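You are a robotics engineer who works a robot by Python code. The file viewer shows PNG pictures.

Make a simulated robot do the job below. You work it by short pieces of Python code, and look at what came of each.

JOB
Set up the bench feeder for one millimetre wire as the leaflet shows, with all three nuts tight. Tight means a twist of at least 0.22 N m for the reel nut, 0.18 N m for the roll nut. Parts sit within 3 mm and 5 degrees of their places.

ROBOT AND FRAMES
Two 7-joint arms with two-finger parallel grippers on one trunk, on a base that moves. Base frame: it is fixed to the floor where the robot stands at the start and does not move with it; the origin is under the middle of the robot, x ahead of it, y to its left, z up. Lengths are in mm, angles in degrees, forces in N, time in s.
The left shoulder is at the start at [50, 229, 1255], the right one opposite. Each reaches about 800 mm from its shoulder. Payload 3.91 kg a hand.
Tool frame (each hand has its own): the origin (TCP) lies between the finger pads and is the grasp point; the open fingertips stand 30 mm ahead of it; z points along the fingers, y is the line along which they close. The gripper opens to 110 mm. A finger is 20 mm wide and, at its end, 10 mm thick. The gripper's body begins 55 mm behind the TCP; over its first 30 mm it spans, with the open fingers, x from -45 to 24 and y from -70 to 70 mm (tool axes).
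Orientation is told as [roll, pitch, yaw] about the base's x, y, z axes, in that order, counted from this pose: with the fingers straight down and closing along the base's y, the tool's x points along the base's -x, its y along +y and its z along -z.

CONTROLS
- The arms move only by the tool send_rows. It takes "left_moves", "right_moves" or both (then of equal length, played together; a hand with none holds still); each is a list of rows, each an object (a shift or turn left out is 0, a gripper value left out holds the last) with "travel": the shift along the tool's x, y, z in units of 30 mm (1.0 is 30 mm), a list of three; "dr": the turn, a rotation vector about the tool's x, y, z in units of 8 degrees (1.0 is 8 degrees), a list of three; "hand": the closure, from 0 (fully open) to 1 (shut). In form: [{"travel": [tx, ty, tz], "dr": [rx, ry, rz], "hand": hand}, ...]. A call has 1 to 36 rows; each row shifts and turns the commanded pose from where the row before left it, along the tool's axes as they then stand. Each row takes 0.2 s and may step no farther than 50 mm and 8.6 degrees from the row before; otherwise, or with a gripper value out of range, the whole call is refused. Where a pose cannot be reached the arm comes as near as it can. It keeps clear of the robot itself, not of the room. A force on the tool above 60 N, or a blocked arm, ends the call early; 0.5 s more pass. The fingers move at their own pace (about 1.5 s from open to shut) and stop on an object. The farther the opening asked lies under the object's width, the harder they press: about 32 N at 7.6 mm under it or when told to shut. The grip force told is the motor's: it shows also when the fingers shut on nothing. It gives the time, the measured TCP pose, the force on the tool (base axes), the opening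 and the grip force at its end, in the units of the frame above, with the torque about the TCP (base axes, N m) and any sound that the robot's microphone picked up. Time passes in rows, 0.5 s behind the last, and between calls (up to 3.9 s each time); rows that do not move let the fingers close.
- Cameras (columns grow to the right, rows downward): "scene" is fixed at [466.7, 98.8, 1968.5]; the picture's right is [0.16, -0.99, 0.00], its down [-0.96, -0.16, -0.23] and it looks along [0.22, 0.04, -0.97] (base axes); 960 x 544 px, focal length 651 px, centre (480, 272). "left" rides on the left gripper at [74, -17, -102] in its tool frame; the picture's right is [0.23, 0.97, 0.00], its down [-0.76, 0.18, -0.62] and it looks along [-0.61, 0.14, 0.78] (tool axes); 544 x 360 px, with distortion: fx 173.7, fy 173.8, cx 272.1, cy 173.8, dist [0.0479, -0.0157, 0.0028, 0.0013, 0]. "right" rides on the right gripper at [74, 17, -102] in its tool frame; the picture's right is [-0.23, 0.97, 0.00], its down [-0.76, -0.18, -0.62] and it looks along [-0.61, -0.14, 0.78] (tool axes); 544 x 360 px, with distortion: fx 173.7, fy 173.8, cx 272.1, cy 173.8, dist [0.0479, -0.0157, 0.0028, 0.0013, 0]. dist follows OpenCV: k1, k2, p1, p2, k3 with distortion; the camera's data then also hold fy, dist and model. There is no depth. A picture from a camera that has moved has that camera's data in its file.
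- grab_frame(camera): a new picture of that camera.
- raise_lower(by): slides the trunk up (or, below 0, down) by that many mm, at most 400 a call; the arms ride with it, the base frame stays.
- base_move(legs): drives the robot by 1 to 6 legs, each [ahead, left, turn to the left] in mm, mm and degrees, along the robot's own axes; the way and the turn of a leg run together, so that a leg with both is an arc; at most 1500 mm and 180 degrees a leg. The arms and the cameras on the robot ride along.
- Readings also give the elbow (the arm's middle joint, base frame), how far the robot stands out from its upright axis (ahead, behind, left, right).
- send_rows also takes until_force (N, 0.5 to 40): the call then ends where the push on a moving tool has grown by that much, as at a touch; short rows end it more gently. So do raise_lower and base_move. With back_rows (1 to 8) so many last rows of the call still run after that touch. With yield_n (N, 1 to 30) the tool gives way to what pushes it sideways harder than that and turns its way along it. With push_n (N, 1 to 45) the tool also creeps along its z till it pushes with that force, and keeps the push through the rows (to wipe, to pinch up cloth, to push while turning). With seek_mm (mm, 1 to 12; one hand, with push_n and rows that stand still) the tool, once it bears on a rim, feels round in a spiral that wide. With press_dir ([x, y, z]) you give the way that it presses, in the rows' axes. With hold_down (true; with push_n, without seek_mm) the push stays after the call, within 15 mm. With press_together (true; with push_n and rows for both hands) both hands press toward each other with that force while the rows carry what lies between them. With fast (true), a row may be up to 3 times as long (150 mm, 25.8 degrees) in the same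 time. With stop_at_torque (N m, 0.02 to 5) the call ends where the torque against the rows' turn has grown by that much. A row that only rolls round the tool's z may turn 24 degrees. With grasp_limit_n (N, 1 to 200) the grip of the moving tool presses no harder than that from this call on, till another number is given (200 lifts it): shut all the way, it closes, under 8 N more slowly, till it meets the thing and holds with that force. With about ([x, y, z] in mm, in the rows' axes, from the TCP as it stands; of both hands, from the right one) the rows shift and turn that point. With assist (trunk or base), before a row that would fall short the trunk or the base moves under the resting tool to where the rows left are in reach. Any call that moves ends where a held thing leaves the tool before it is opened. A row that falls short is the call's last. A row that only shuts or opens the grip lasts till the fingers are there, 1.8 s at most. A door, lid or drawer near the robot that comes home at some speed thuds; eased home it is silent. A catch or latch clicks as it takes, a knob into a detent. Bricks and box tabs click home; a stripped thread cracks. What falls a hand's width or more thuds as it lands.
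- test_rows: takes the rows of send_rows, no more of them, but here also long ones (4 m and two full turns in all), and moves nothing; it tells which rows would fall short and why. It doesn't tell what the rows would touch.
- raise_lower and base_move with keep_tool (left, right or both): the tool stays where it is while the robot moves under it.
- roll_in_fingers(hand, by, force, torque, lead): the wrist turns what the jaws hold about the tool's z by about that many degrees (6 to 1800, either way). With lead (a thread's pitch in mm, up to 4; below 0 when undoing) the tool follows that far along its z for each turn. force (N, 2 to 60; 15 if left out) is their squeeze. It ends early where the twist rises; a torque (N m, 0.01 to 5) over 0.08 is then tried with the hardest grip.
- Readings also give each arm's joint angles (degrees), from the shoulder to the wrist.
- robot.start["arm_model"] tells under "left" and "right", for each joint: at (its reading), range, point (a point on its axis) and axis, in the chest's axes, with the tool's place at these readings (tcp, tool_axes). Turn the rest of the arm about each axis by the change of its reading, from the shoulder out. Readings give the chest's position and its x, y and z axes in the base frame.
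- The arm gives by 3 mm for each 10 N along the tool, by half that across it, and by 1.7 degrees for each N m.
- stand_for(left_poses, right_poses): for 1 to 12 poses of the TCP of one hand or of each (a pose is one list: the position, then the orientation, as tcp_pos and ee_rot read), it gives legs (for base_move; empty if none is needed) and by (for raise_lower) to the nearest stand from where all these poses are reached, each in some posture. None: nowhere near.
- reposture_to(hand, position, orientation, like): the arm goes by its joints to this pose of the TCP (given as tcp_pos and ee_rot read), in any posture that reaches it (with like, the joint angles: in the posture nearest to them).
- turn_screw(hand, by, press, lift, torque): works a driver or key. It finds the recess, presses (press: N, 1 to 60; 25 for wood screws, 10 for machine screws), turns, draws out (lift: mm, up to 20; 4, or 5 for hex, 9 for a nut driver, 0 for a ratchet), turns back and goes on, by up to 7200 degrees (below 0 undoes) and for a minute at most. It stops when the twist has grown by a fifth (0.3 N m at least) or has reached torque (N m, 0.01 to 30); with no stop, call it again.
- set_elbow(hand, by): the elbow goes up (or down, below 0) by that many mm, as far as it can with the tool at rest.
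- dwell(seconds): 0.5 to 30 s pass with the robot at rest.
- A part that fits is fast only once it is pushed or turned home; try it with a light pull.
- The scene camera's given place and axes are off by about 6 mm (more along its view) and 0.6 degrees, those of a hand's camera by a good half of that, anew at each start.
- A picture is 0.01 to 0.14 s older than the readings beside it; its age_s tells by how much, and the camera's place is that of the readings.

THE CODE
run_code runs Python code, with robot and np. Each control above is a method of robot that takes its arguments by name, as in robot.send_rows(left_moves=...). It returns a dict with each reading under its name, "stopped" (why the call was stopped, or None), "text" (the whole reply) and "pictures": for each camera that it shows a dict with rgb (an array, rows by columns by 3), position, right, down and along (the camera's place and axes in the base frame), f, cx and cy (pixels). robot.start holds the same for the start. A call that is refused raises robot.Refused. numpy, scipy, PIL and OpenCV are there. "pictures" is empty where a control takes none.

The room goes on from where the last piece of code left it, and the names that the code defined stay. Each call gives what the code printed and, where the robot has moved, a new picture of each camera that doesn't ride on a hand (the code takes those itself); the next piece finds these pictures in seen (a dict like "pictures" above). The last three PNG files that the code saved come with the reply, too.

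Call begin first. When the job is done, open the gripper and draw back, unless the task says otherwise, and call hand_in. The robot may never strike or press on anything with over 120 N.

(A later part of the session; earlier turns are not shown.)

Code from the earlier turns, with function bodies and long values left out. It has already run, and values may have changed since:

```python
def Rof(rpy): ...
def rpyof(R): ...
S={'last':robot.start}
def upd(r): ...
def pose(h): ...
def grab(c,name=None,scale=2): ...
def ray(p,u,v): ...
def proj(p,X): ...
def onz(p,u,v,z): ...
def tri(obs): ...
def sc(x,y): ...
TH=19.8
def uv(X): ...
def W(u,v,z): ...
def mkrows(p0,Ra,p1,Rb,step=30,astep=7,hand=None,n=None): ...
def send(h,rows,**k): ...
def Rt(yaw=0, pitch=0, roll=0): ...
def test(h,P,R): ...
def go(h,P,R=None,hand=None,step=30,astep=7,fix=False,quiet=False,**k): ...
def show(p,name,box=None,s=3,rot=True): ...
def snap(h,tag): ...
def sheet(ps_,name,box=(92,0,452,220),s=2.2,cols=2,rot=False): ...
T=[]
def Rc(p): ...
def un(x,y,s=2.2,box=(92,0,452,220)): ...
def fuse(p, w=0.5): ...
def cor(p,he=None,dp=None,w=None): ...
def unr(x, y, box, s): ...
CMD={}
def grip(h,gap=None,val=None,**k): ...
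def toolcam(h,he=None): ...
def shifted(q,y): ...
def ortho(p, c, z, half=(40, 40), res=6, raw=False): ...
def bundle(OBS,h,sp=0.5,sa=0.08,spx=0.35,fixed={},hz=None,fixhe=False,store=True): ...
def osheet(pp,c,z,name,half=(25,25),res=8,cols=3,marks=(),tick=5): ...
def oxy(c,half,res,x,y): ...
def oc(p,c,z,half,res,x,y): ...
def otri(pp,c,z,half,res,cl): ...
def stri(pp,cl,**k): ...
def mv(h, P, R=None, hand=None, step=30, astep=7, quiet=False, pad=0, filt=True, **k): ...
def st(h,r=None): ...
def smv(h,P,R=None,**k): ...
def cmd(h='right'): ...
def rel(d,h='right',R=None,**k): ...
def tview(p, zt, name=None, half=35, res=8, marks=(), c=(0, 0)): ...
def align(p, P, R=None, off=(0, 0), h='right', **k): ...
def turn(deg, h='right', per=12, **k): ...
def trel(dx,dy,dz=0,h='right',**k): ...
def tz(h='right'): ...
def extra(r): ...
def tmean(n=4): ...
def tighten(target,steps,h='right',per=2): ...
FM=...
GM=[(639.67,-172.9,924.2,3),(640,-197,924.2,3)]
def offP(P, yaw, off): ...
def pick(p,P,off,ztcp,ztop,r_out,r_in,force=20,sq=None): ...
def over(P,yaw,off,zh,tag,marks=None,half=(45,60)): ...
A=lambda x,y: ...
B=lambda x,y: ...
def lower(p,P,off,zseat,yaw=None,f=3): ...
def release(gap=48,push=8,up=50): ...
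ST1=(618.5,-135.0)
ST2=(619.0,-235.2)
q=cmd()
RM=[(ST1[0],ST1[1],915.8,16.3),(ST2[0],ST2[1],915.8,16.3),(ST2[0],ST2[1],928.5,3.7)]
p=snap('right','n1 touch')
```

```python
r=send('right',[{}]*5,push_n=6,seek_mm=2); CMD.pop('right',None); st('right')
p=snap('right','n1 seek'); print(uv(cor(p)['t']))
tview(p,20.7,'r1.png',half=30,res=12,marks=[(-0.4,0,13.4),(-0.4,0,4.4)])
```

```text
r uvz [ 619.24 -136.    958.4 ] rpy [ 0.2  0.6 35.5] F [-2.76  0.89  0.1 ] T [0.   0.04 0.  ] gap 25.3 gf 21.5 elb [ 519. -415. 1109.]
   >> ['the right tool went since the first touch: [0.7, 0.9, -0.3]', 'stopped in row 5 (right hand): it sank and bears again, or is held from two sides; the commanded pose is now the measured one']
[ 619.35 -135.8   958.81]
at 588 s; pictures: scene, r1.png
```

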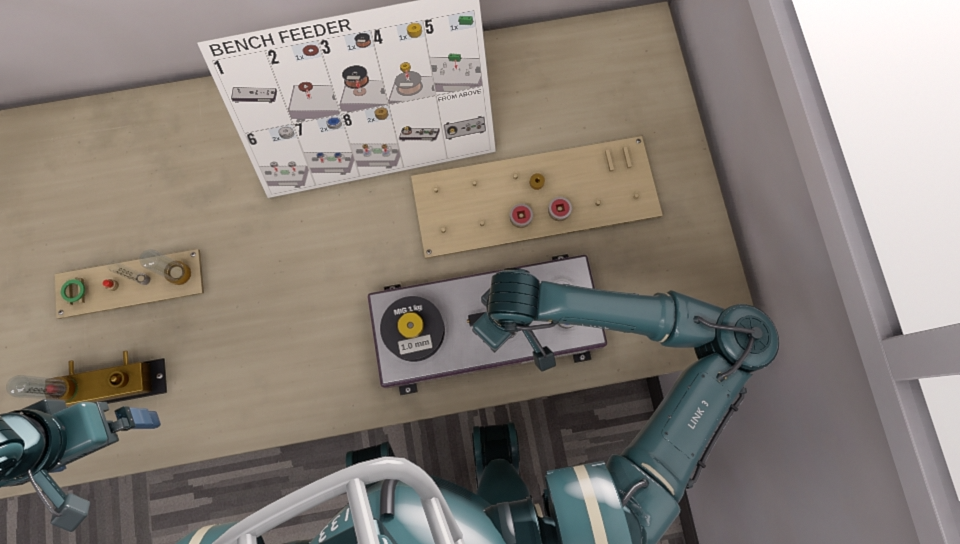

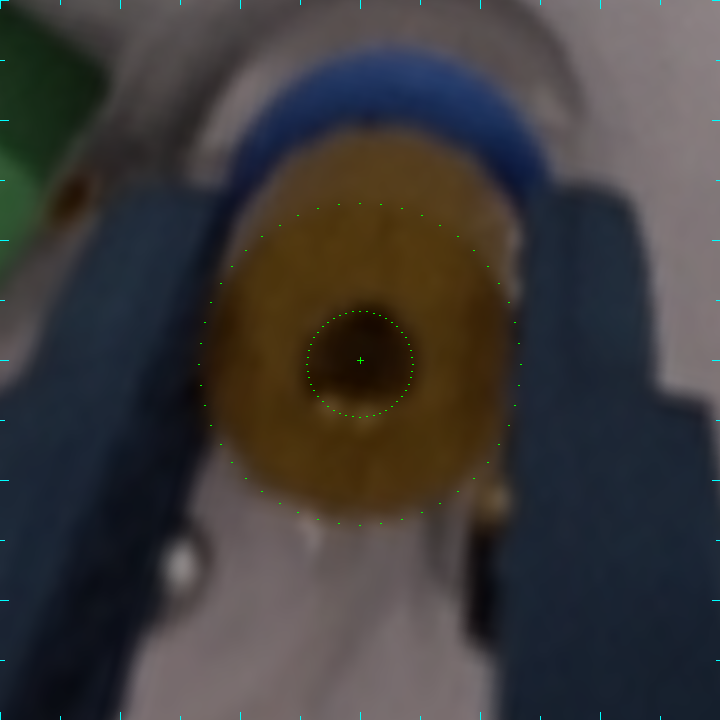

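```python
rel((-0.6,0.3,0),R=Rt(35.4),pad=2)
for i in range(4):
    r=turn(72,per=8,push_n=4,about=[0.2,0,0],stop_at_torque=0.12); st('right')
    if r['stopped']: break
p=snap('right','n1 t1'); print(uv(cor(p)['t']))
tview(p,20.7,'r1.png',half=30,res=12,marks=[(0,0,13.4),(0,0,4.4)])
```

```text
r uvz [ 619.18 -135.87  958.4 ] rpy [ 0.1  0.5 35.3] F [-3.1  -1.22  0.1 ] T [-0.02  0.13  0.04] gap 25.3 gf 21.6 elb [ 519. -415. 1109.]
r uvz [ 618.92 -136.31  958.2 ] rpy [ -0.1  -0.1 -36.7] F [-1.39 -2.37  4.7 ] T [ 0.02  0.07 -0.03] gap 25.3 gf 21.4 elb [ 516. -414. 1100.]
r uvz [ 619.43 -134.58  958.3 ] rpy [  -0.2   -0.1 -108.6] F [-4.01 -2.28  2.1 ] T [-0.    0.05  0.02] gap 25.3 gf 21.7 elb [ 517. -411. 1091.]
r uvz [ 619.18 -134.39  958.1 ] rpy [  -0.3   -0.1 -180.5] F [-3.07 -2.93  1.8 ] T [ 0.03 -0.    0.04] gap 25.3 gf 21.5 elb [ 515. -407. 1076.]
r uvz [ 618.21 -134.14  958.3 ] rpy [  0.1   0.  107.4] F [-3.46 -1.94  2.5 ] T [ 0.   -0.02  0.02] gap 25.3 gf 20.7 elb [ 514. -401. 1060.]
[ 618.42 -134.94  957.87]
at 598 s; pictures: scene, r1.png
```

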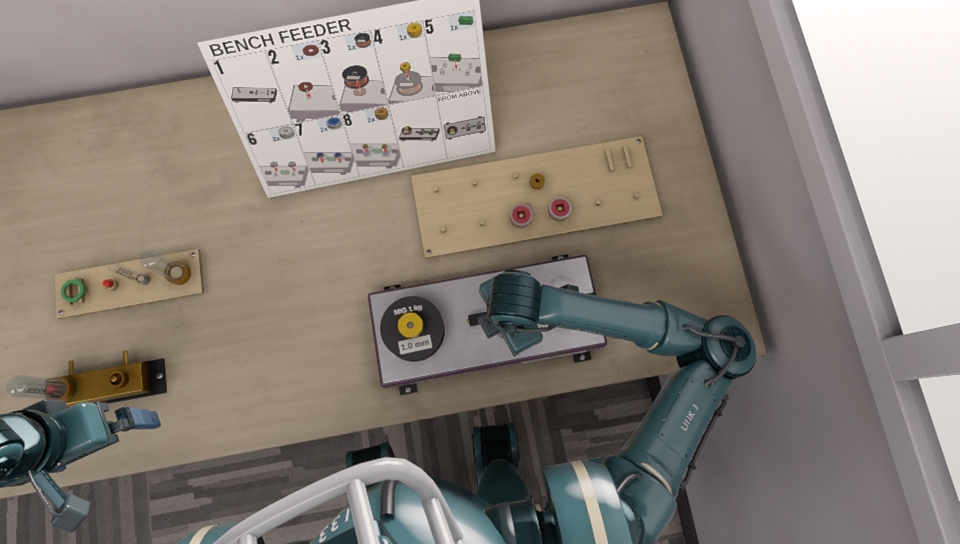

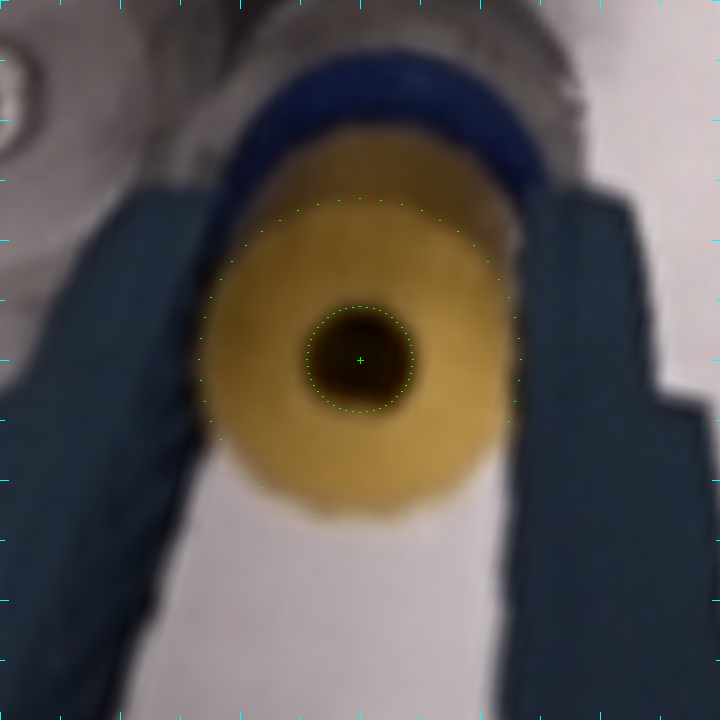

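```python
r=rel((-0.5,-0.3,3.0),step=0.5,pad=3)
held=r['right_wrist_force'][2]<-2
r=rel((0,0,-2.0),step=0.5,pad=2)
if held:
    grip('right',33); st('right')
    turn(-144,per=12); turn(-144,per=12,pad=1); st('right')
    p=snap('right','n1 o'); print(uv(cor(p)['t']))
    tview(p,20.9,'r1.png',half=30,res=12,marks=[(0,0,13.4),(0,0,4.4)])
```

```text
r uvz [ 618.18 -134.24  958.3 ] rpy [  0.1   0.  107.3] F [-1.41 -0.66 -6.8 ] T [-0.02  0.02  0.  ] gap 25.3 gf 21.5 elb [ 515. -407. 1087.]
r uvz [ 618.12 -134.11  958.3 ] rpy [  0.1   0.1 107.3] F [-1.9  -2.93  1.7 ] T [-0.01  0.03 -0.03] gap 25.3 gf 21.3 elb [ 514. -406. 1085.]
r uvz [ 618.21 -134.14  958.3 ] rpy [  0.1   0.  107.3] F [ 0.28 -0.1   0.6 ] T [-0.   -0.03 -0.01] gap 33.4 gf 0.1 elb [ 513. -409. 1085.]
r uvz [ 619.36 -134.77  955.9 ] rpy [ 0.2 -0.2 35.6] F [ 0.91 -0.12  0.  ] T [-0.01 -0.02 -0.03] gap 33.4 gf 0.2 elb [ 516. -417. 1118.]
[ 618.48 -135.13  956.2 ]
at 608 s; pictures: scene, r1.png
```

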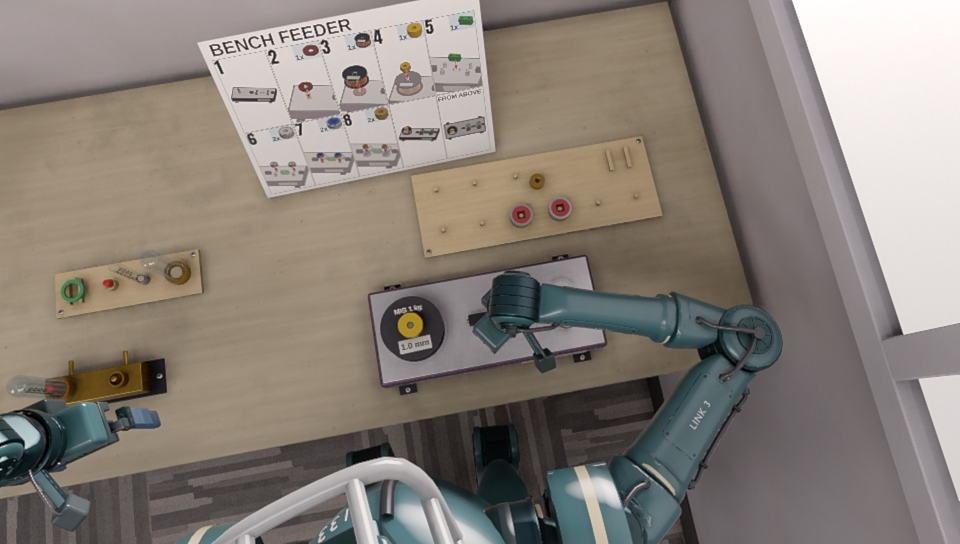

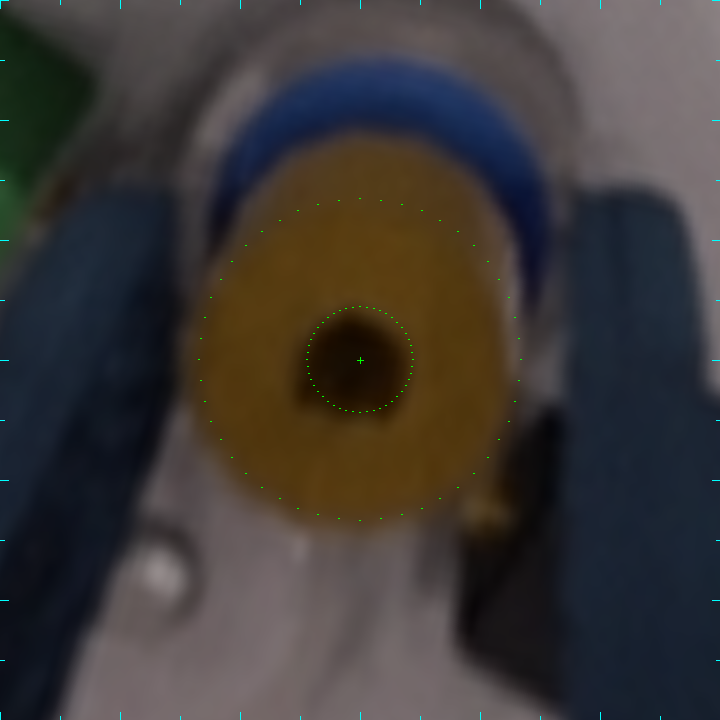

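```python
def stroke(deg=270,lead=1.25,force=12,tq=0.08):
    y0=S['last']['right_ee_rot'][2]-TH
    grip('right',val=1,grasp_limit_n=force); send('right',[{}])
    r=turn(deg,per=10,lead=lead,stop_at_torque=tq); st('right')
    return r
def windback(yaw=35,dz=0.0,gap=33):
    grip('right',gap)
    y=S['last']['right_ee_rot'][2]-TH
    d=(yaw-y)%360
    if d>345: d-=360
    n=int(np.ceil(abs(d)/12))
    r=send('right',[{'dr':[0,0,-d/n/8],'travel':[0,0,-dz/n/30]}]*n+[{}]); CMD.pop('right',None); st('right')
    return r
trel(0,-0.5,quiet=True)
for i in range(3):
    r=stroke()
    if r['stopped']: break
    r=windback(35,dz=0.5)
    if r['stopped']: break
p=snap('right','n1 s'); print(uv(cor(p)['t']))
tview(p,20.9,'r1.png',half=30,res=12,marks=[(0,0,13.4),(0,0,4.4)])
```

```text
r uvz [ 618.79 -133.71  954.8 ] rpy [  0.   -0.1 125.3] F [-0.28  0.1  -2.9 ] T [ 0.02 -0.01 -0.01] gap 25.3 gf 9.7 elb [ 511. -408. 1084.]
r uvz [ 618.4  -135.38  956.4 ] rpy [ 0.1 -0.3 35.3] F [ 1.05  0.26 -0.4 ] T [ 0.   -0.02 -0.03] gap 33.5 gf 0.0 elb [ 517. -417. 1117.]
r uvz [ 618.79 -134.88  956.4 ] rpy [ -0.1  -0.2 124.9] F [ 0.13 -1.11 -0.1 ] T [-0.01 -0.02 -0.02] gap 26.8 gf 9.8 elb [ 513. -413. 1083.]
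r uvz [ 618.14 -134.33  956.3 ] rpy [ 0.   0.  35.6] F [-0.34 -0.94 -0.2 ] T [ 0.   -0.02 -0.02] gap 32.8 gf 0.0 elb [ 516. -417. 1115.]
r uvz [ 618.7  -136.02  956.3 ] rpy [ -0.1   0.  125.5] F [-1.89  0.36 -2.3 ] T [-0.01  0.    0.  ] gap 25.4 gf 9.7 elb [ 514. -409. 1081.]
r uvz [ 618.34 -135.25  956.8 ] rpy [ 0.   0.  34.8] F [-1.01  0.15  0.2 ] T [0.02 0.02 0.02] gap 33.5 gf 0.1 elb [ 516. -414. 1116.]
[ 619.23 -134.48  956.42]
at 652 s; pictures: scene, r1.png
```

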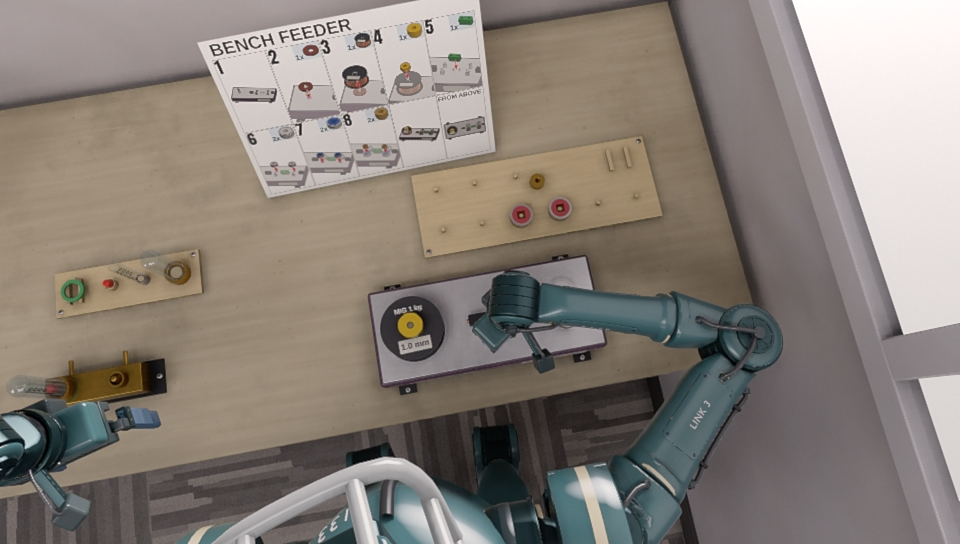

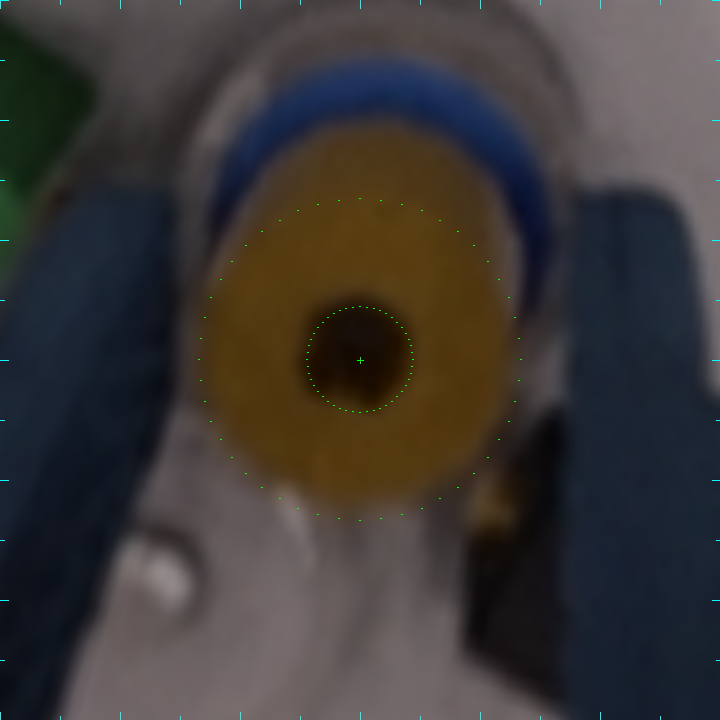

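```python
trel(0,-0.3,1.3,quiet=True)
for i in range(4):
    r=stroke()
    if r['stopped']: break
    r=windback(35,dz=0.5)
    if r['stopped']: break
p=snap('right','n1 s'); print(uv(cor(p)['t']))
tview(p,22,'r1.png',half=30,res=12,marks=[(0,0,13.4),(0,0,4.4)])
```

```text
r uvz [ 618.58 -134.59  954.3 ] rpy [  0.   -0.2 124.7] F [-1.61 -0.06 -1.2 ] T [-0.06  0.07 -0.02] gap 26.5 gf 10.0 elb [ 516. -411. 1085.]
r uvz [ 618.94 -134.19  955.6 ] rpy [ 0.1 -0.1 35.1] F [ 0.21 -0.29 -0.9 ] T [ 0.02 -0.01  0.  ] gap 32.7 gf 0.0 elb [ 516. -417. 1115.]
r uvz [ 619.15 -134.48  955.5 ] rpy [  0.   -0.1 -31.7] F [-0.31  0.32  0.1 ] T [ 0.02 -0.02 -0.12] gap 25.5 gf 9.0 elb [ 515. -419. 1108.]
   >> ['stopped in row 8 (right hand): the torque grew by the amount asked; the commanded pose is now the measured one']
[ 619.37 -134.52  955.41]
at 670 s; pictures: scene, r1.png
```

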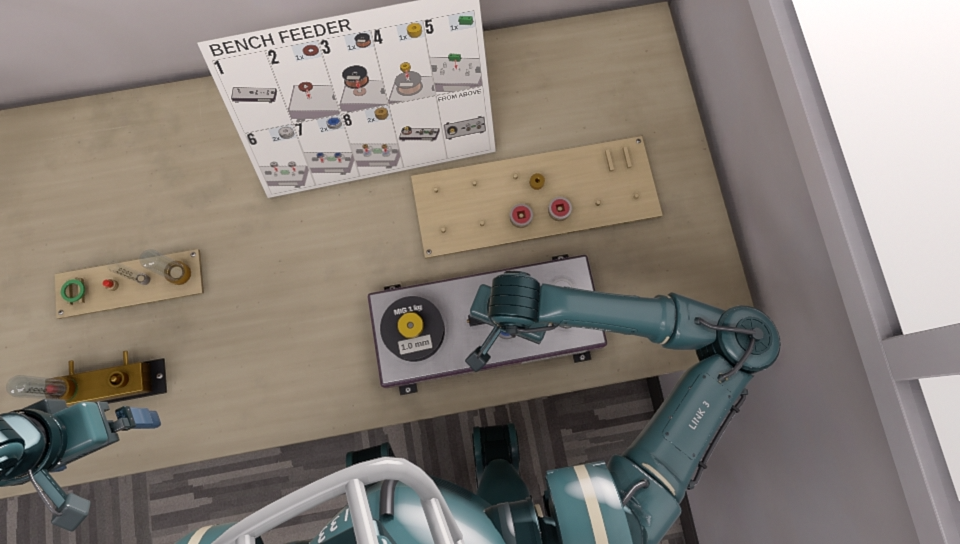

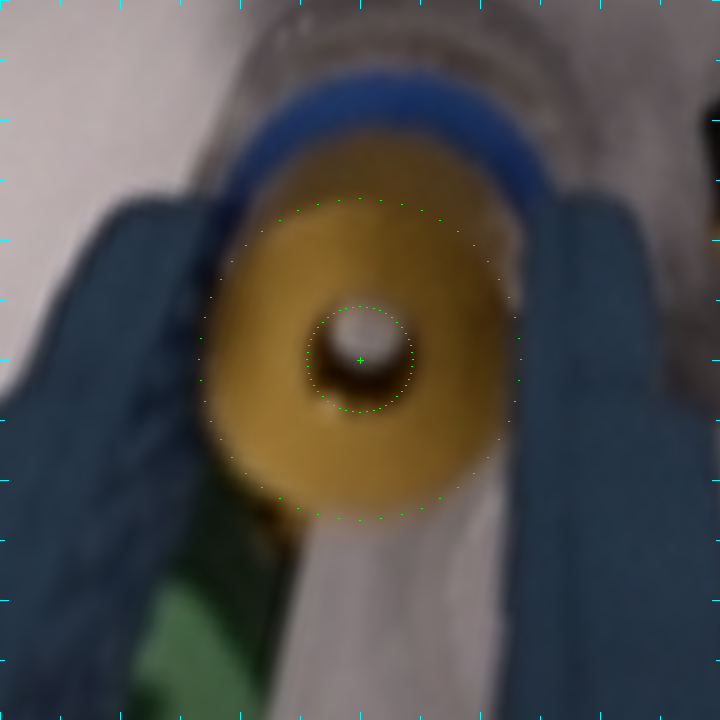

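```python
grip('right',val=1,grasp_limit_n=200); send('right',[{}]*2); st('right')
tighten(0.31,[6]*16)
```

```text
r uvz [ 619.15 -134.48  955.5 ] rpy [  0.   -0.1 -31.7] F [0.43 0.59 0.6 ] T [-0.04 -0.02 -0.01] gap 24.8 gf 30.9 elb [ 515. -419. 1108.]
6 yaw -37.4 Tz 0.15 F [-0.02 -0.95  0.  ] gap 24.8 z 955.5 
12 yaw -43.1 Tz 0.18 F [ 1.6   3.25 -0.8 ] gap 24.8 z 955.5 
18 yaw -49.4 Tz 0.19 F [-0.94 -0.83  0.3 ] gap 24.8 z 955.4 
24 yaw -55.2 Tz 0.20 F [-0.06  0.13  0.1 ] gap 24.8 z 955.4 
30 yaw -61.0 Tz 0.19 F [ 0.3  -0.64 -0.1 ] gap 24.8 z 955.4 
36 yaw -67.2 Tz 0.25 F [-1.01  0.15 -0.4 ] gap 24.8 z 955.4 
42 yaw -72.9 Tz 0.31 F [0.2  0.25 0.3 ] gap 24.8 z 955.4
at 677 s; pictures: scene
```

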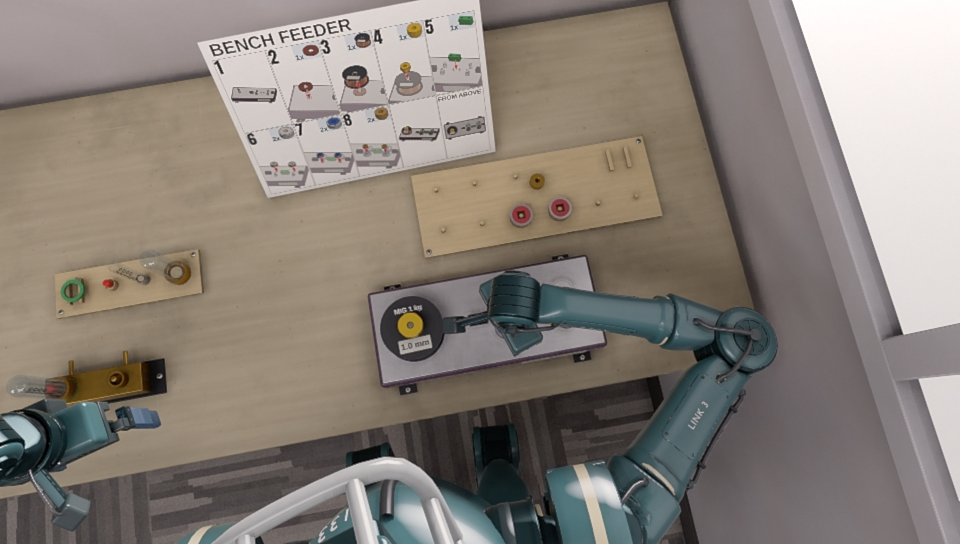

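```python
tighten(0.33,[5,4])
grip('right',34); st('right')
rel((0,0,35),step=5,until_force=6)
grip('right',60)
p=snap('right','n1 done')
osheet([p],(635,-175),915,'r1.png',half=(50,95),res=8,cols=1,marks=FM[:2]+FM[10:]+GM+RM+[(ST1[0],ST1[1],932.7,13.4)])
```

```text
5 yaw -78.0 Tz 0.32 F [-0.03  0.22 -0.6 ] gap 24.8 z 955.4 
9 yaw -81.8 Tz 0.29 F [ 1.33  0.16 -0.4 ] gap 24.8 z 955.4 
r uvz [ 619.15 -134.48  955.4 ] rpy [ -0.1   0.  -82.4] F [ 0.59 -0.43  0.6 ] T [ 0.    0.   -0.02] gap 33.8 gf 0.0 elb [ 515. -414. 1100.]
r uvz [ 619.58 -136.55  989.4 ] rpy [ -0.1   0.  -82.4] F [0.8  0.46 0.3 ] T [ 0.03 -0.    0.  ] gap 33.8 gf 0.2 elb [ 521. -412. 1112.]
at 682 s; pictures: scene, r1.png
```

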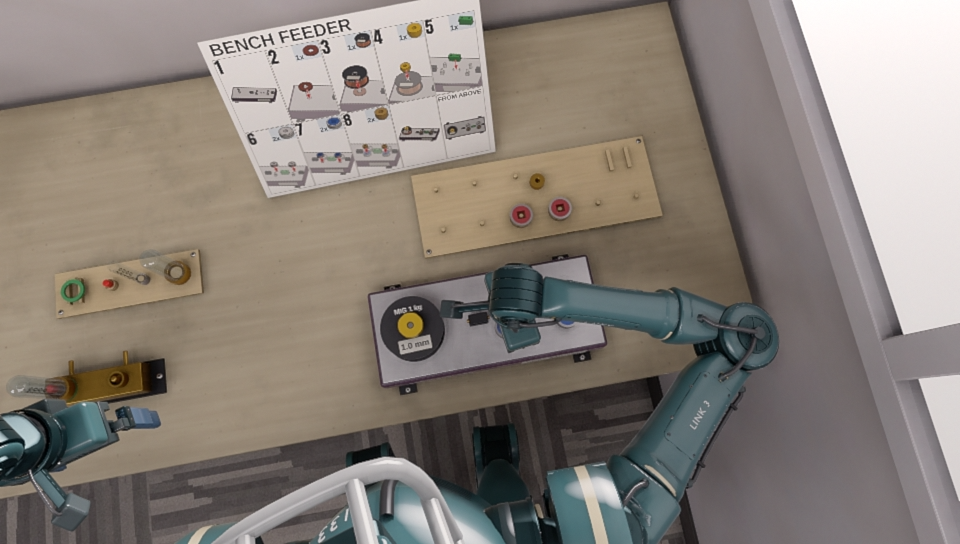

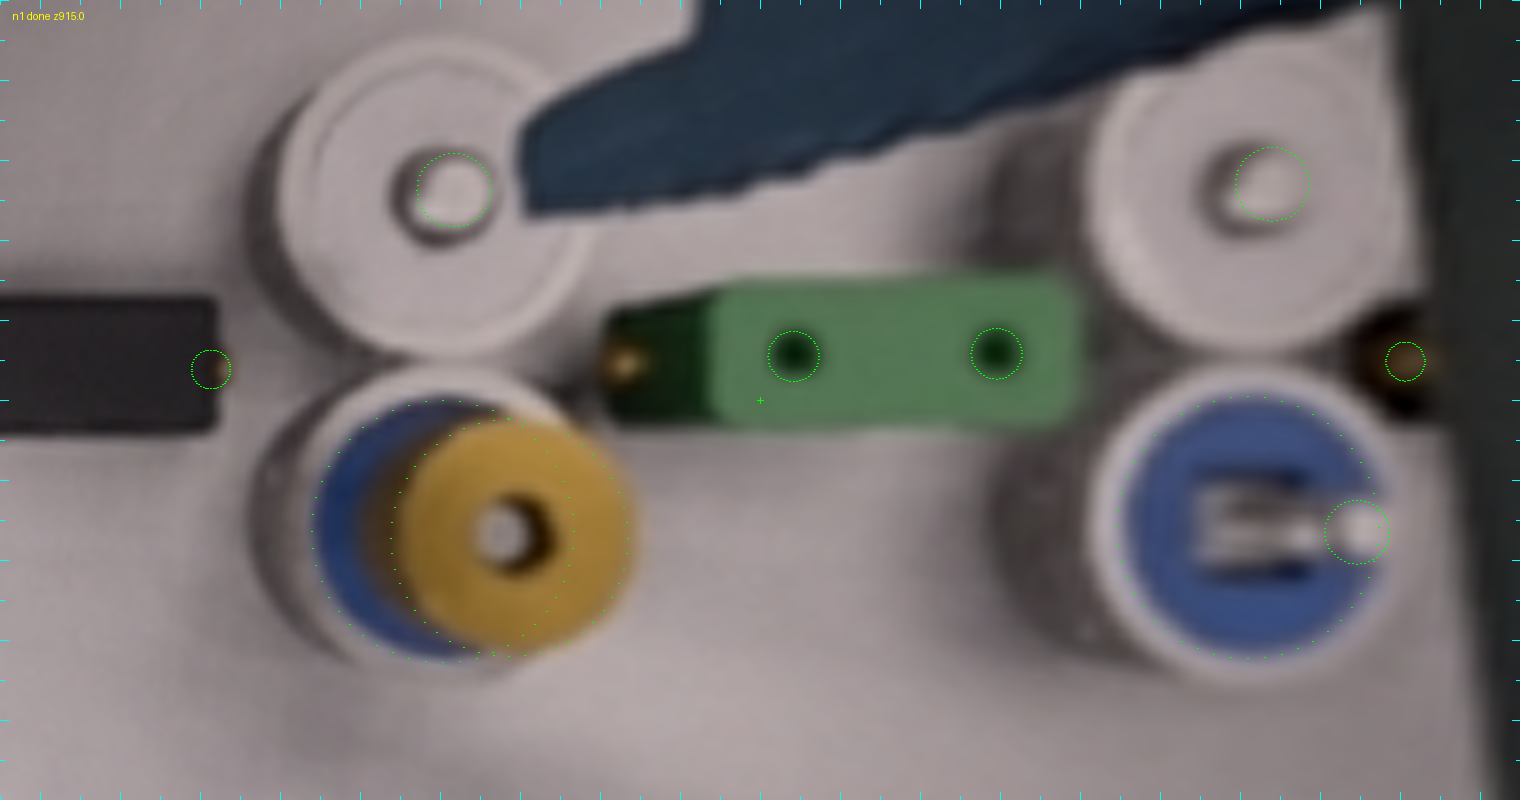

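```python
smv('right',(871.2,-238.8,975),Rt(-72),hand=1-42/110,quiet=True,step=25)
smv('right',(871.2,-238.8,930),Rt(-72),step=12,quiet=True)
smv('right',(871.2,-238.8,915),Rt(-72),step=8,pad=1)
p=snap('right','n2 pre'); print(uv(cor(p)['t']))
osheet([p,T[3]],(871.2,-238.8),875.2,'r1.png',half=(25,25),res=12,cols=2,marks=[(871.2,-238.8,875.2,13.4),(871.2,-238.8,875.2,4.4)])
```

```text
r uvz [ 871.31 -238.55  915.2 ] rpy [  0.    0.  -71.9] F [-0.69  0.14  0.2 ] T [ 0.06 -0.02 -0.03] gap 42.1 gf 0.0 elb [ 585. -333. 1103.]
[ 871.65 -238.69  915.27]
at 687 s; pictures: scene, r1.png
```

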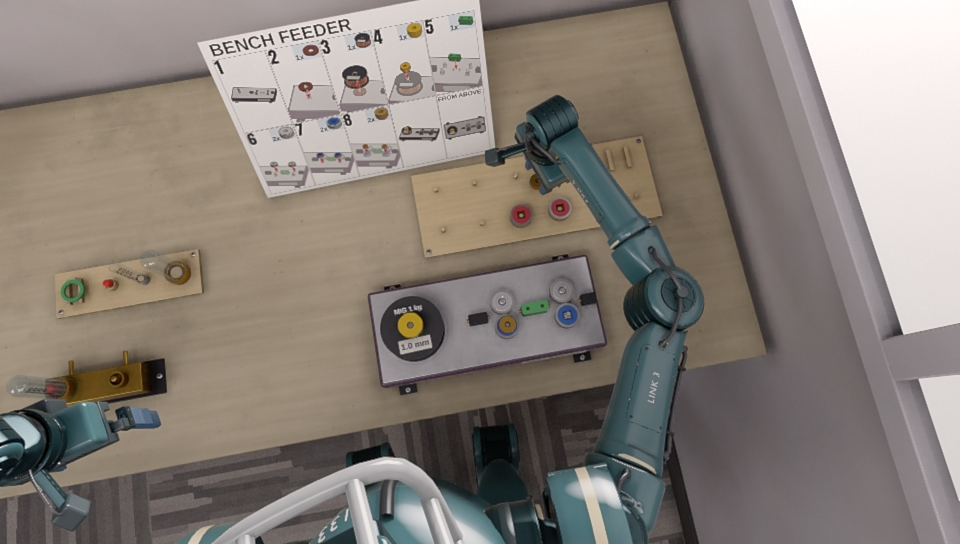

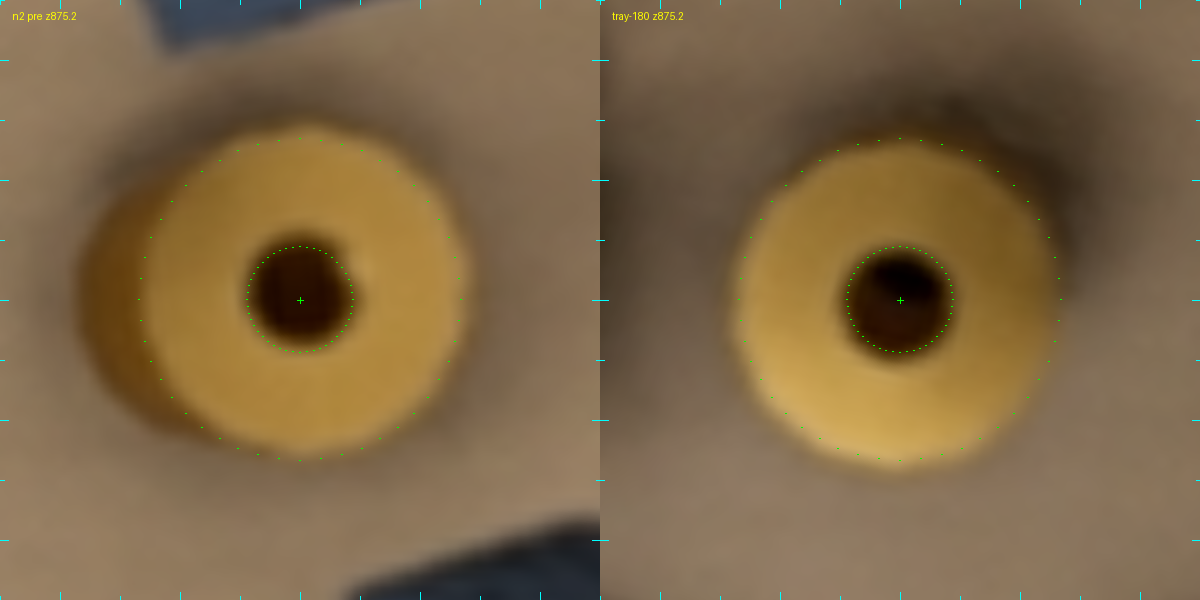

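```python
pu=pick(p,(872.0,-239.3),(0,0),895.5,875.2,13.4,4.4,force=25)
```

```text
shift [ 0.38 -0.62  0.  ]
r uvz [ 872.15 -238.85  896.7 ] rpy [  0.    0.  -71.9] F [ 0.43  0.59 -0.1 ] T [-0.04 -0.01 -0.01] gap 42.1 gf 0.1 elb [ 585. -331. 1099.]
r uvz [ 872.19 -238.76  896.6 ] rpy [  0.    0.  -71.9] F [-0.11 -0.6   0.  ] T [0.01 0.02 0.01] gap 25.9 gf 25.1 elb [ 585. -331. 1099.]
grip z 895.8019595100927
r uvz [ 870.76 -238.88  921.5 ] rpy [  0.    0.  -71.9] F [ 0.65 -0.55 -0.8 ] T [-0.01  0.    0.01] gap 25.9 gf 25.1 elb [ 589. -333. 1107.]
at 692 s; pictures: scene, r1.png
```

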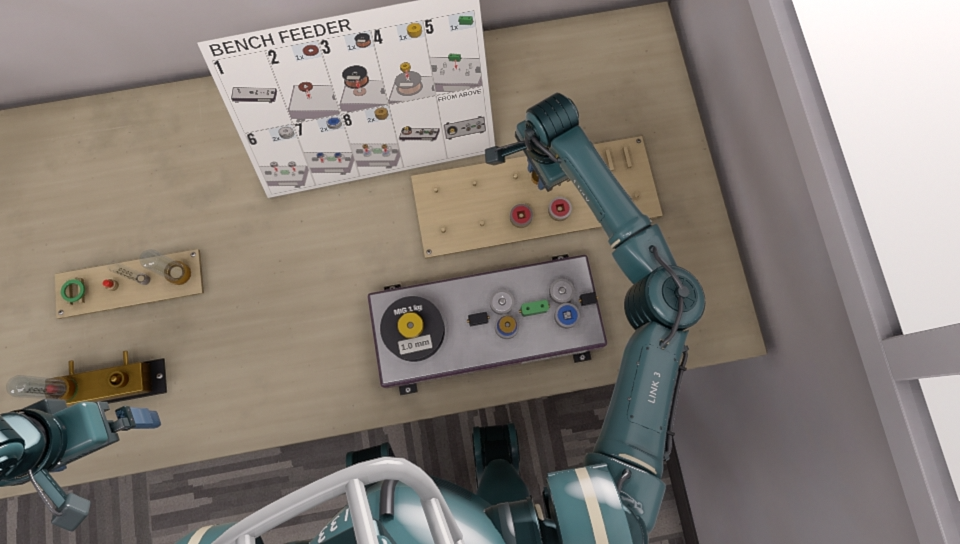

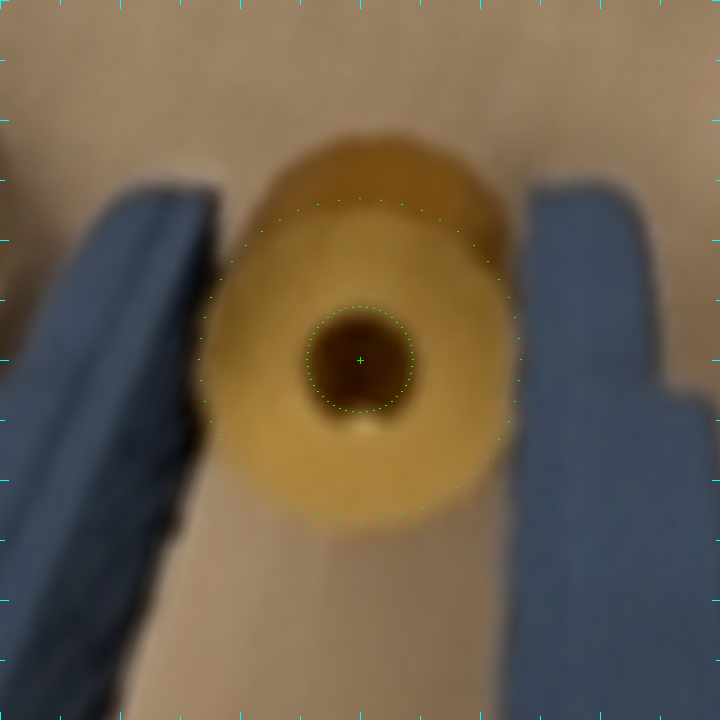

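```python
q=cmd(); smv('right',(q[0]-30,q[1],990),step=20,quiet=True)
smv('right',(700,-235,1000),Rt(-30),quiet=True)
p=over(ST2,15,(-0.8,0),972,'n2 over')
print([l for l in S['last']['text'].split('\n') if 'allow' in l], S['last']['right_joint angles'])
osheet([p],(635,-200),915,'r1.png',half=(50,95),res=8,cols=1,marks=FM[:2]+FM[10:]+GM+RM+[(ST1[0],ST1[1],932.7,4.4)])
```

```text
r uvz [ 619.15 -235.45  971.3 ] rpy [ 0.2 -0.1 14.9] F [-0.32  0.01 -1.1 ] T [-0.01  0.01  0.02] gap 25.9 gf 24.7 elb [ 433. -470. 1136.]
[ 619.53 -235.58  971.53] aim [ 618.23 -235.41]
["right joints allow a turn about the tool's z of: [310.0, -30.0]"] [71.1, 71.9, -70.3, 128.3, -93.6, 94.8, -139.9]
at 698 s; pictures: scene, r1.png
```

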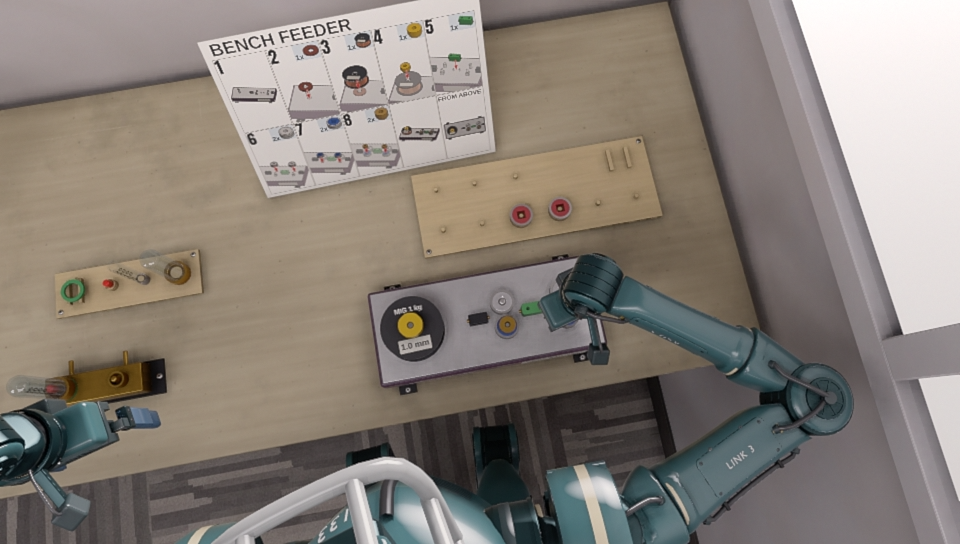

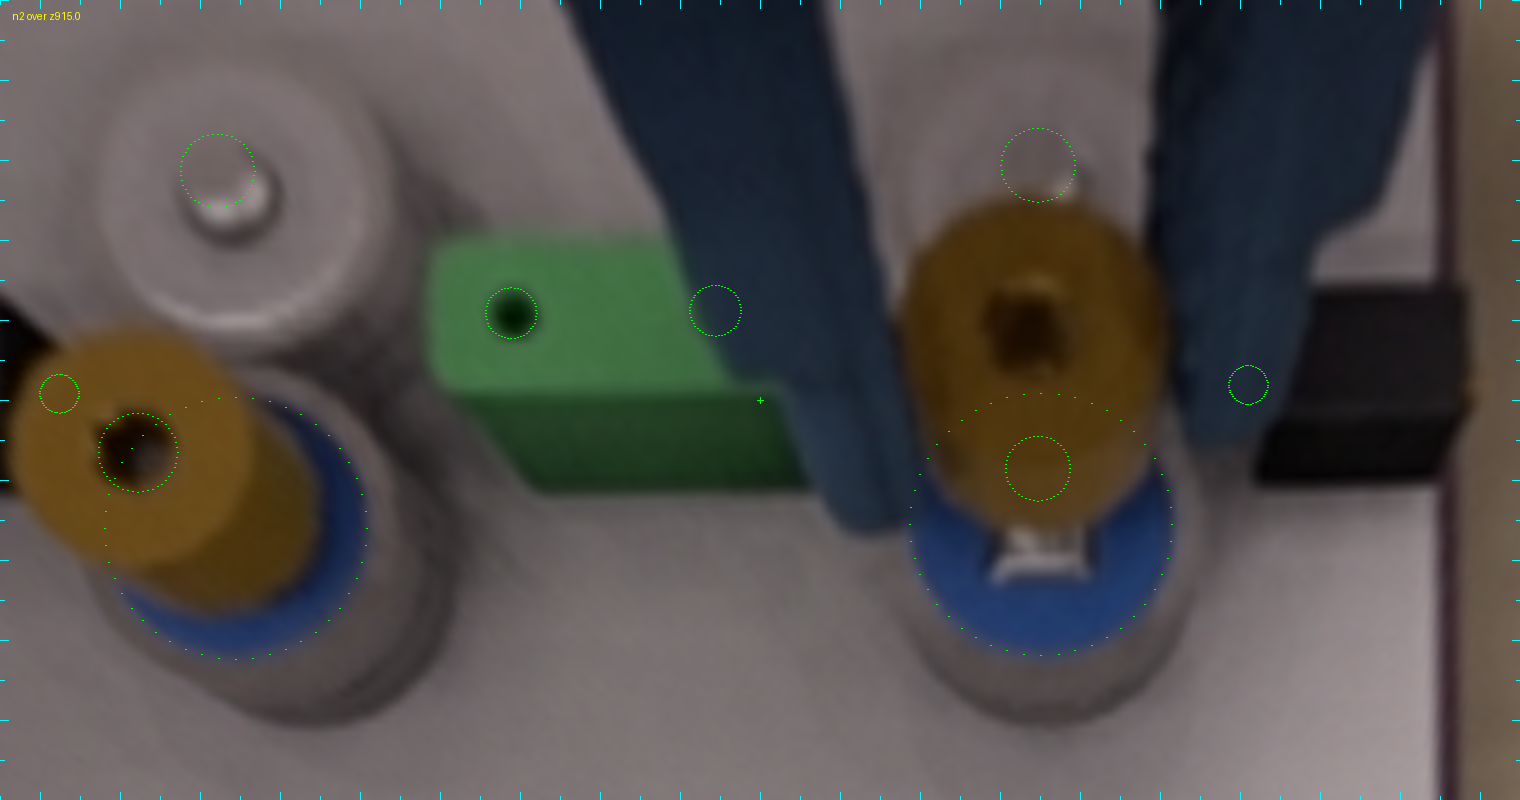

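```python
align(p,(619.1,-235.2),off=(-0.8,0),quiet=True,R=Rt(15))
r=rel((0,0,-17),step=1,until_force=3)
p=snap('right','n2 touch'); t=uv(cor(p)['t']); print(t)
if t[2]>960:
    r=send('right',[{}]*5,push_n=6,seek_mm=2); CMD.pop('right',None); st('right')
    p=snap('right','n2 seek'); print(uv(cor(p)['t']))
tview(p,20.5,'r1.png',half=30,res=12,marks=[(-0.8,0,13.4),(-0.8,0,4.4)])
```

```text
shift [-1.22  0.1   0.  ]
r uvz [ 617.86 -235.2   965.  ] rpy [ 0.2  0.  14.9] F [ 0.05 -0.76 -1.  ] T [-0.03 -0.02  0.  ] gap 25.9 gf 24.9 elb [ 430. -468. 1133.]
   >> ["stopped in row 10 (right hand): the force on the tool changed by as much as was asked; the commanded pose now lies on the row's line, as far along as the tool got"]
[ 617.96 -234.62  965.2 ]
r uvz [ 619.15 -235.45  958.7 ] rpy [-0.1  0.5 15.6] F [-2.32 -0.55  1.1 ] T [-0.02  0.1   0.03] gap 26.0 gf 24.6 elb [ 434. -469. 1135.]
   >> ['the right tool went since the first touch: [0.3, 0.2, -0.2]', 'stopped in row 5 (right hand): it sank and bears again, or is held from two sides; the commanded pose is now the measured one']
[ 619.36 -235.41  958.77]
at 707 s; pictures: scene, r1.png
```

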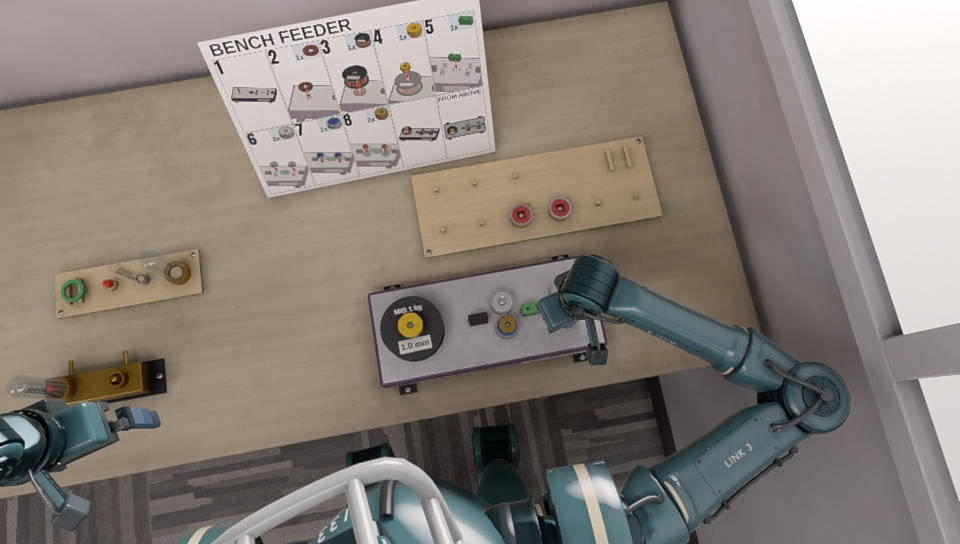

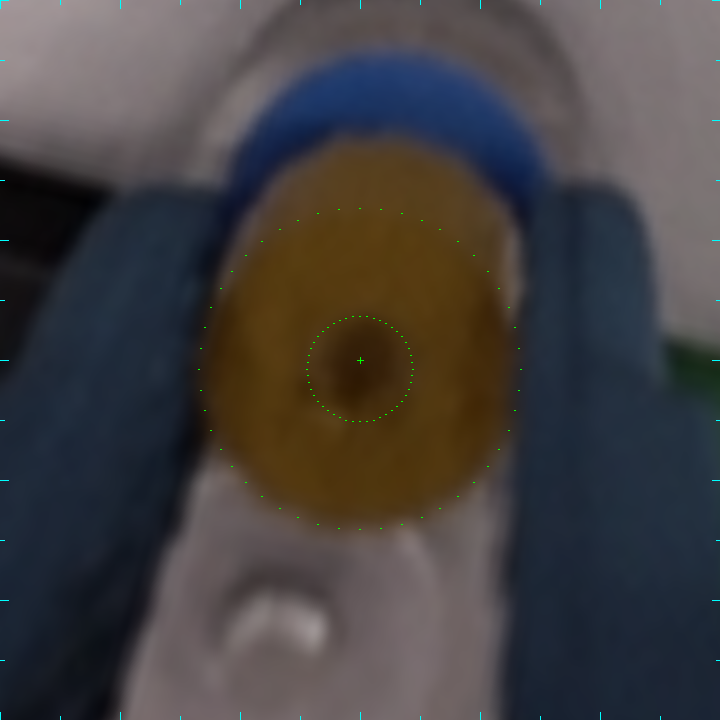

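```python
rel((-0.6,-0.1,0),R=Rt(15.5),pad=2)
for i in range(4):
    r=turn(70,per=8,push_n=4,about=[-0.6,0,0],stop_at_torque=0.12); st('right')
    if r['stopped']: break
r=rel((0,0,3.0),step=0.5,pad=3)
held=r['right_wrist_force'][2]<-2
r=rel((0,0,-2.0),step=0.5,pad=2)
print('held',held)
if held:
    windback(15)
    p=snap('right','n2 o'); print(uv(cor(p)['t']))
    tview(p,20.2,'r1.png',half=30,res=12,marks=[(0,0,13.4),(0,0,4.4)])
```

```text
r uvz [ 618.99 -235.6   958.7 ] rpy [ 0.   0.2 15.8] F [-0.77  0.81 -0.4 ] T [-0.05  0.08  0.05] gap 26.0 gf 25.2 elb [ 432. -470. 1133.]
r uvz [ 619.16 -235.13  958.5 ] rpy [  0.    0.1 -54.7] F [0.14 0.38 3.1 ] T [-0.01  0.04  0.03] gap 26.0 gf 24.7 elb [ 433. -468. 1128.]
r uvz [ 619.69 -235.11  958.3 ] rpy [   0.     0.1 -124.6] F [-1.06 -0.58  2.9 ] T [-0.   -0.01  0.  ] gap 26.0 gf 25.0 elb [ 432. -470. 1122.]
r uvz [ 620.41 -235.48  957.5 ] rpy [   0.     0.  -194.7] F [-2.07  0.75  2.9 ] T [ 0.04 -0.04  0.04] gap 26.0 gf 24.5 elb [ 431. -467. 1116.]
r uvz [ 619.65 -235.52  956.8 ] rpy [-0.1 -0.1 95.5] F [-0.3  -0.85  2.7 ] T [-0.03  0.01  0.04] gap 26.0 gf 24.5 elb [ 427. -468. 1113.]
r uvz [ 619.75 -235.56  956.8 ] rpy [ 0.  -0.3 95.5] F [ 1.    3.68 -5.6 ] T [ 0.05 -0.05 -0.05] gap 26.0 gf 24.9 elb [ 429. -466. 1112.]
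r uvz [ 619.65 -235.52  956.8 ] rpy [ 0.  -0.2 95.5] F [-2.11  0.33 -0.2 ] T [ 0.04 -0.04  0.04] gap 26.0 gf 24.9 elb [ 428. -466. 1113.]
held True
r uvz [ 619.58 -236.03  957.  ] rpy [ 0.   0.  15.2] F [-0.09  0.35  0.  ] T [-0.01 -0.01  0.01] gap 33.1 gf 0.1 elb [ 431. -468. 1120.]
[ 619.84 -235.89  955.83]
at 725 s; pictures: scene, r1.png
```

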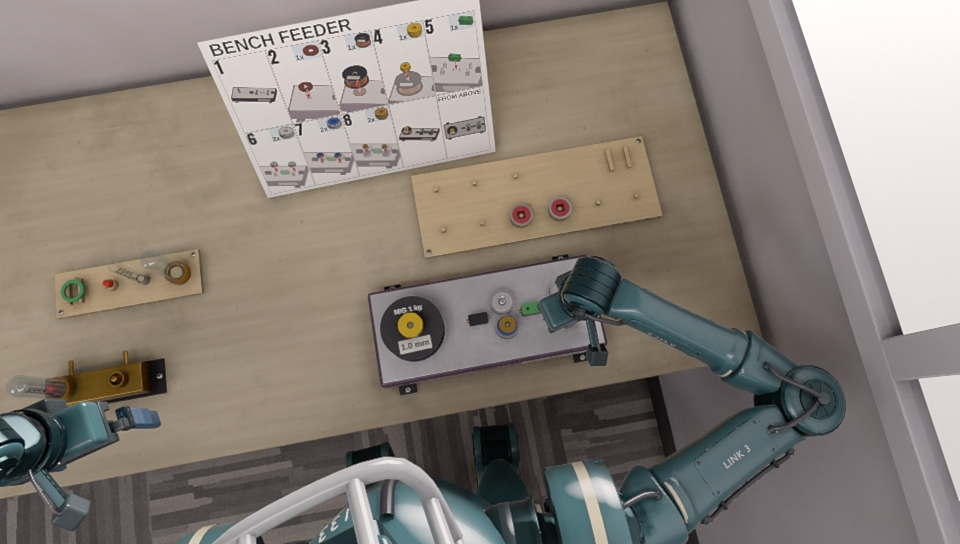

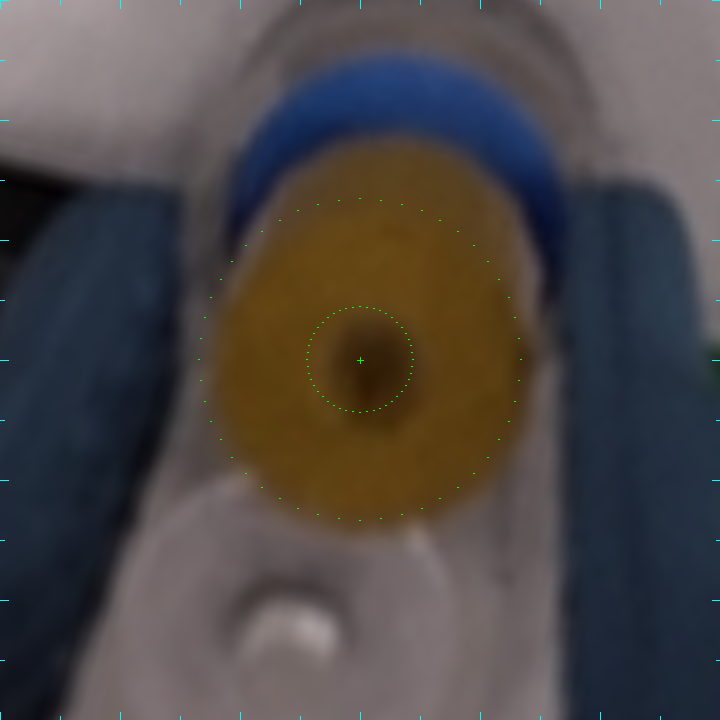

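```python
trel(-0.4,1.0,quiet=True)
for i in range(6):
    r=stroke()
    if r['stopped']: break
    r=windback(15,dz=0.4)
    if r['stopped']: break
p=snap('right','n2 s'); print(uv(cor(p)['t']))
tview(p,21.5,'r1.png',half=30,res=12,marks=[(0,0,13.4),(0,0,4.4)])
```

```text
r uvz [ 619.33 -234.35  956.6 ] rpy [  0.1   0.  104.8] F [-0.26  1.05 -5.7 ] T [-0.03  0.04 -0.01] gap 26.7 gf 9.2 elb [ 432. -466. 1112.]
r uvz [ 620.93 -234.92  957.  ] rpy [ 0.2 -0.2 15.5] F [ 0.22  0.03 -0.1 ] T [-0.01  0.03  0.  ] gap 32.3 gf 0.2 elb [ 432. -469. 1120.]
r uvz [ 620.22 -234.24  957.  ] rpy [  0.1  -0.1 105.2] F [-2.82 -0.15  0.1 ] T [-0.   -0.01  0.01] gap 25.4 gf 9.6 elb [ 430. -462. 1107.]
r uvz [ 619.7 -234.8  957.4] rpy [-0.1 -0.1 15.6] F [ 0.68 -0.46 -0.1 ] T [ 0.01 -0.04 -0.02] gap 33.5 gf 0.0 elb [ 432. -467. 1118.]
r uvz [ 619.16 -234.82  956.9 ] rpy [  0.2  -0.1 105.2] F [-3.95  0.25 -0.5 ] T [0.02 0.07 0.01] gap 26.9 gf 10.0 elb [ 429. -462. 1108.]
r uvz [ 619.46 -235.77  957.4 ] rpy [ 0.  -0.3 15.4] F [0.26 0.12 0.1 ] T [ 0.04 -0.01  0.  ] gap 32.5 gf 0.0 elb [ 429. -466. 1121.]
r uvz [ 618.95 -235.7   956.3 ] rpy [ -0.1  -0.2 105.3] F [-3.22  0.2  -0.2 ] T [0.04 0.01 0.02] gap 25.5 gf 9.7 elb [ 430. -465. 1107.]
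r uvz [ 620.23 -235.09  956.7 ] rpy [ 0.  -0.1 15.1] F [-0.49 -0.46  0.7 ] T [-0.   -0.01  0.01] gap 33.5 gf 0.1 elb [ 430. -468. 1116.]
r uvz [ 619.96 -234.68  957.  ] rpy [ -0.1   0.1 -79.8] F [-0.43 -0.91  0.2 ] T [-0.01  0.04 -0.04] gap 25.3 gf 9.4 elb [ 430. -463. 1115.]
   >> ['stopped in row 11 (right hand): the torque grew by the amount asked; the commanded pose is now the measured one']
[ 619.6  -234.41  957.19]
at 787 s; pictures: scene, r1.png
```

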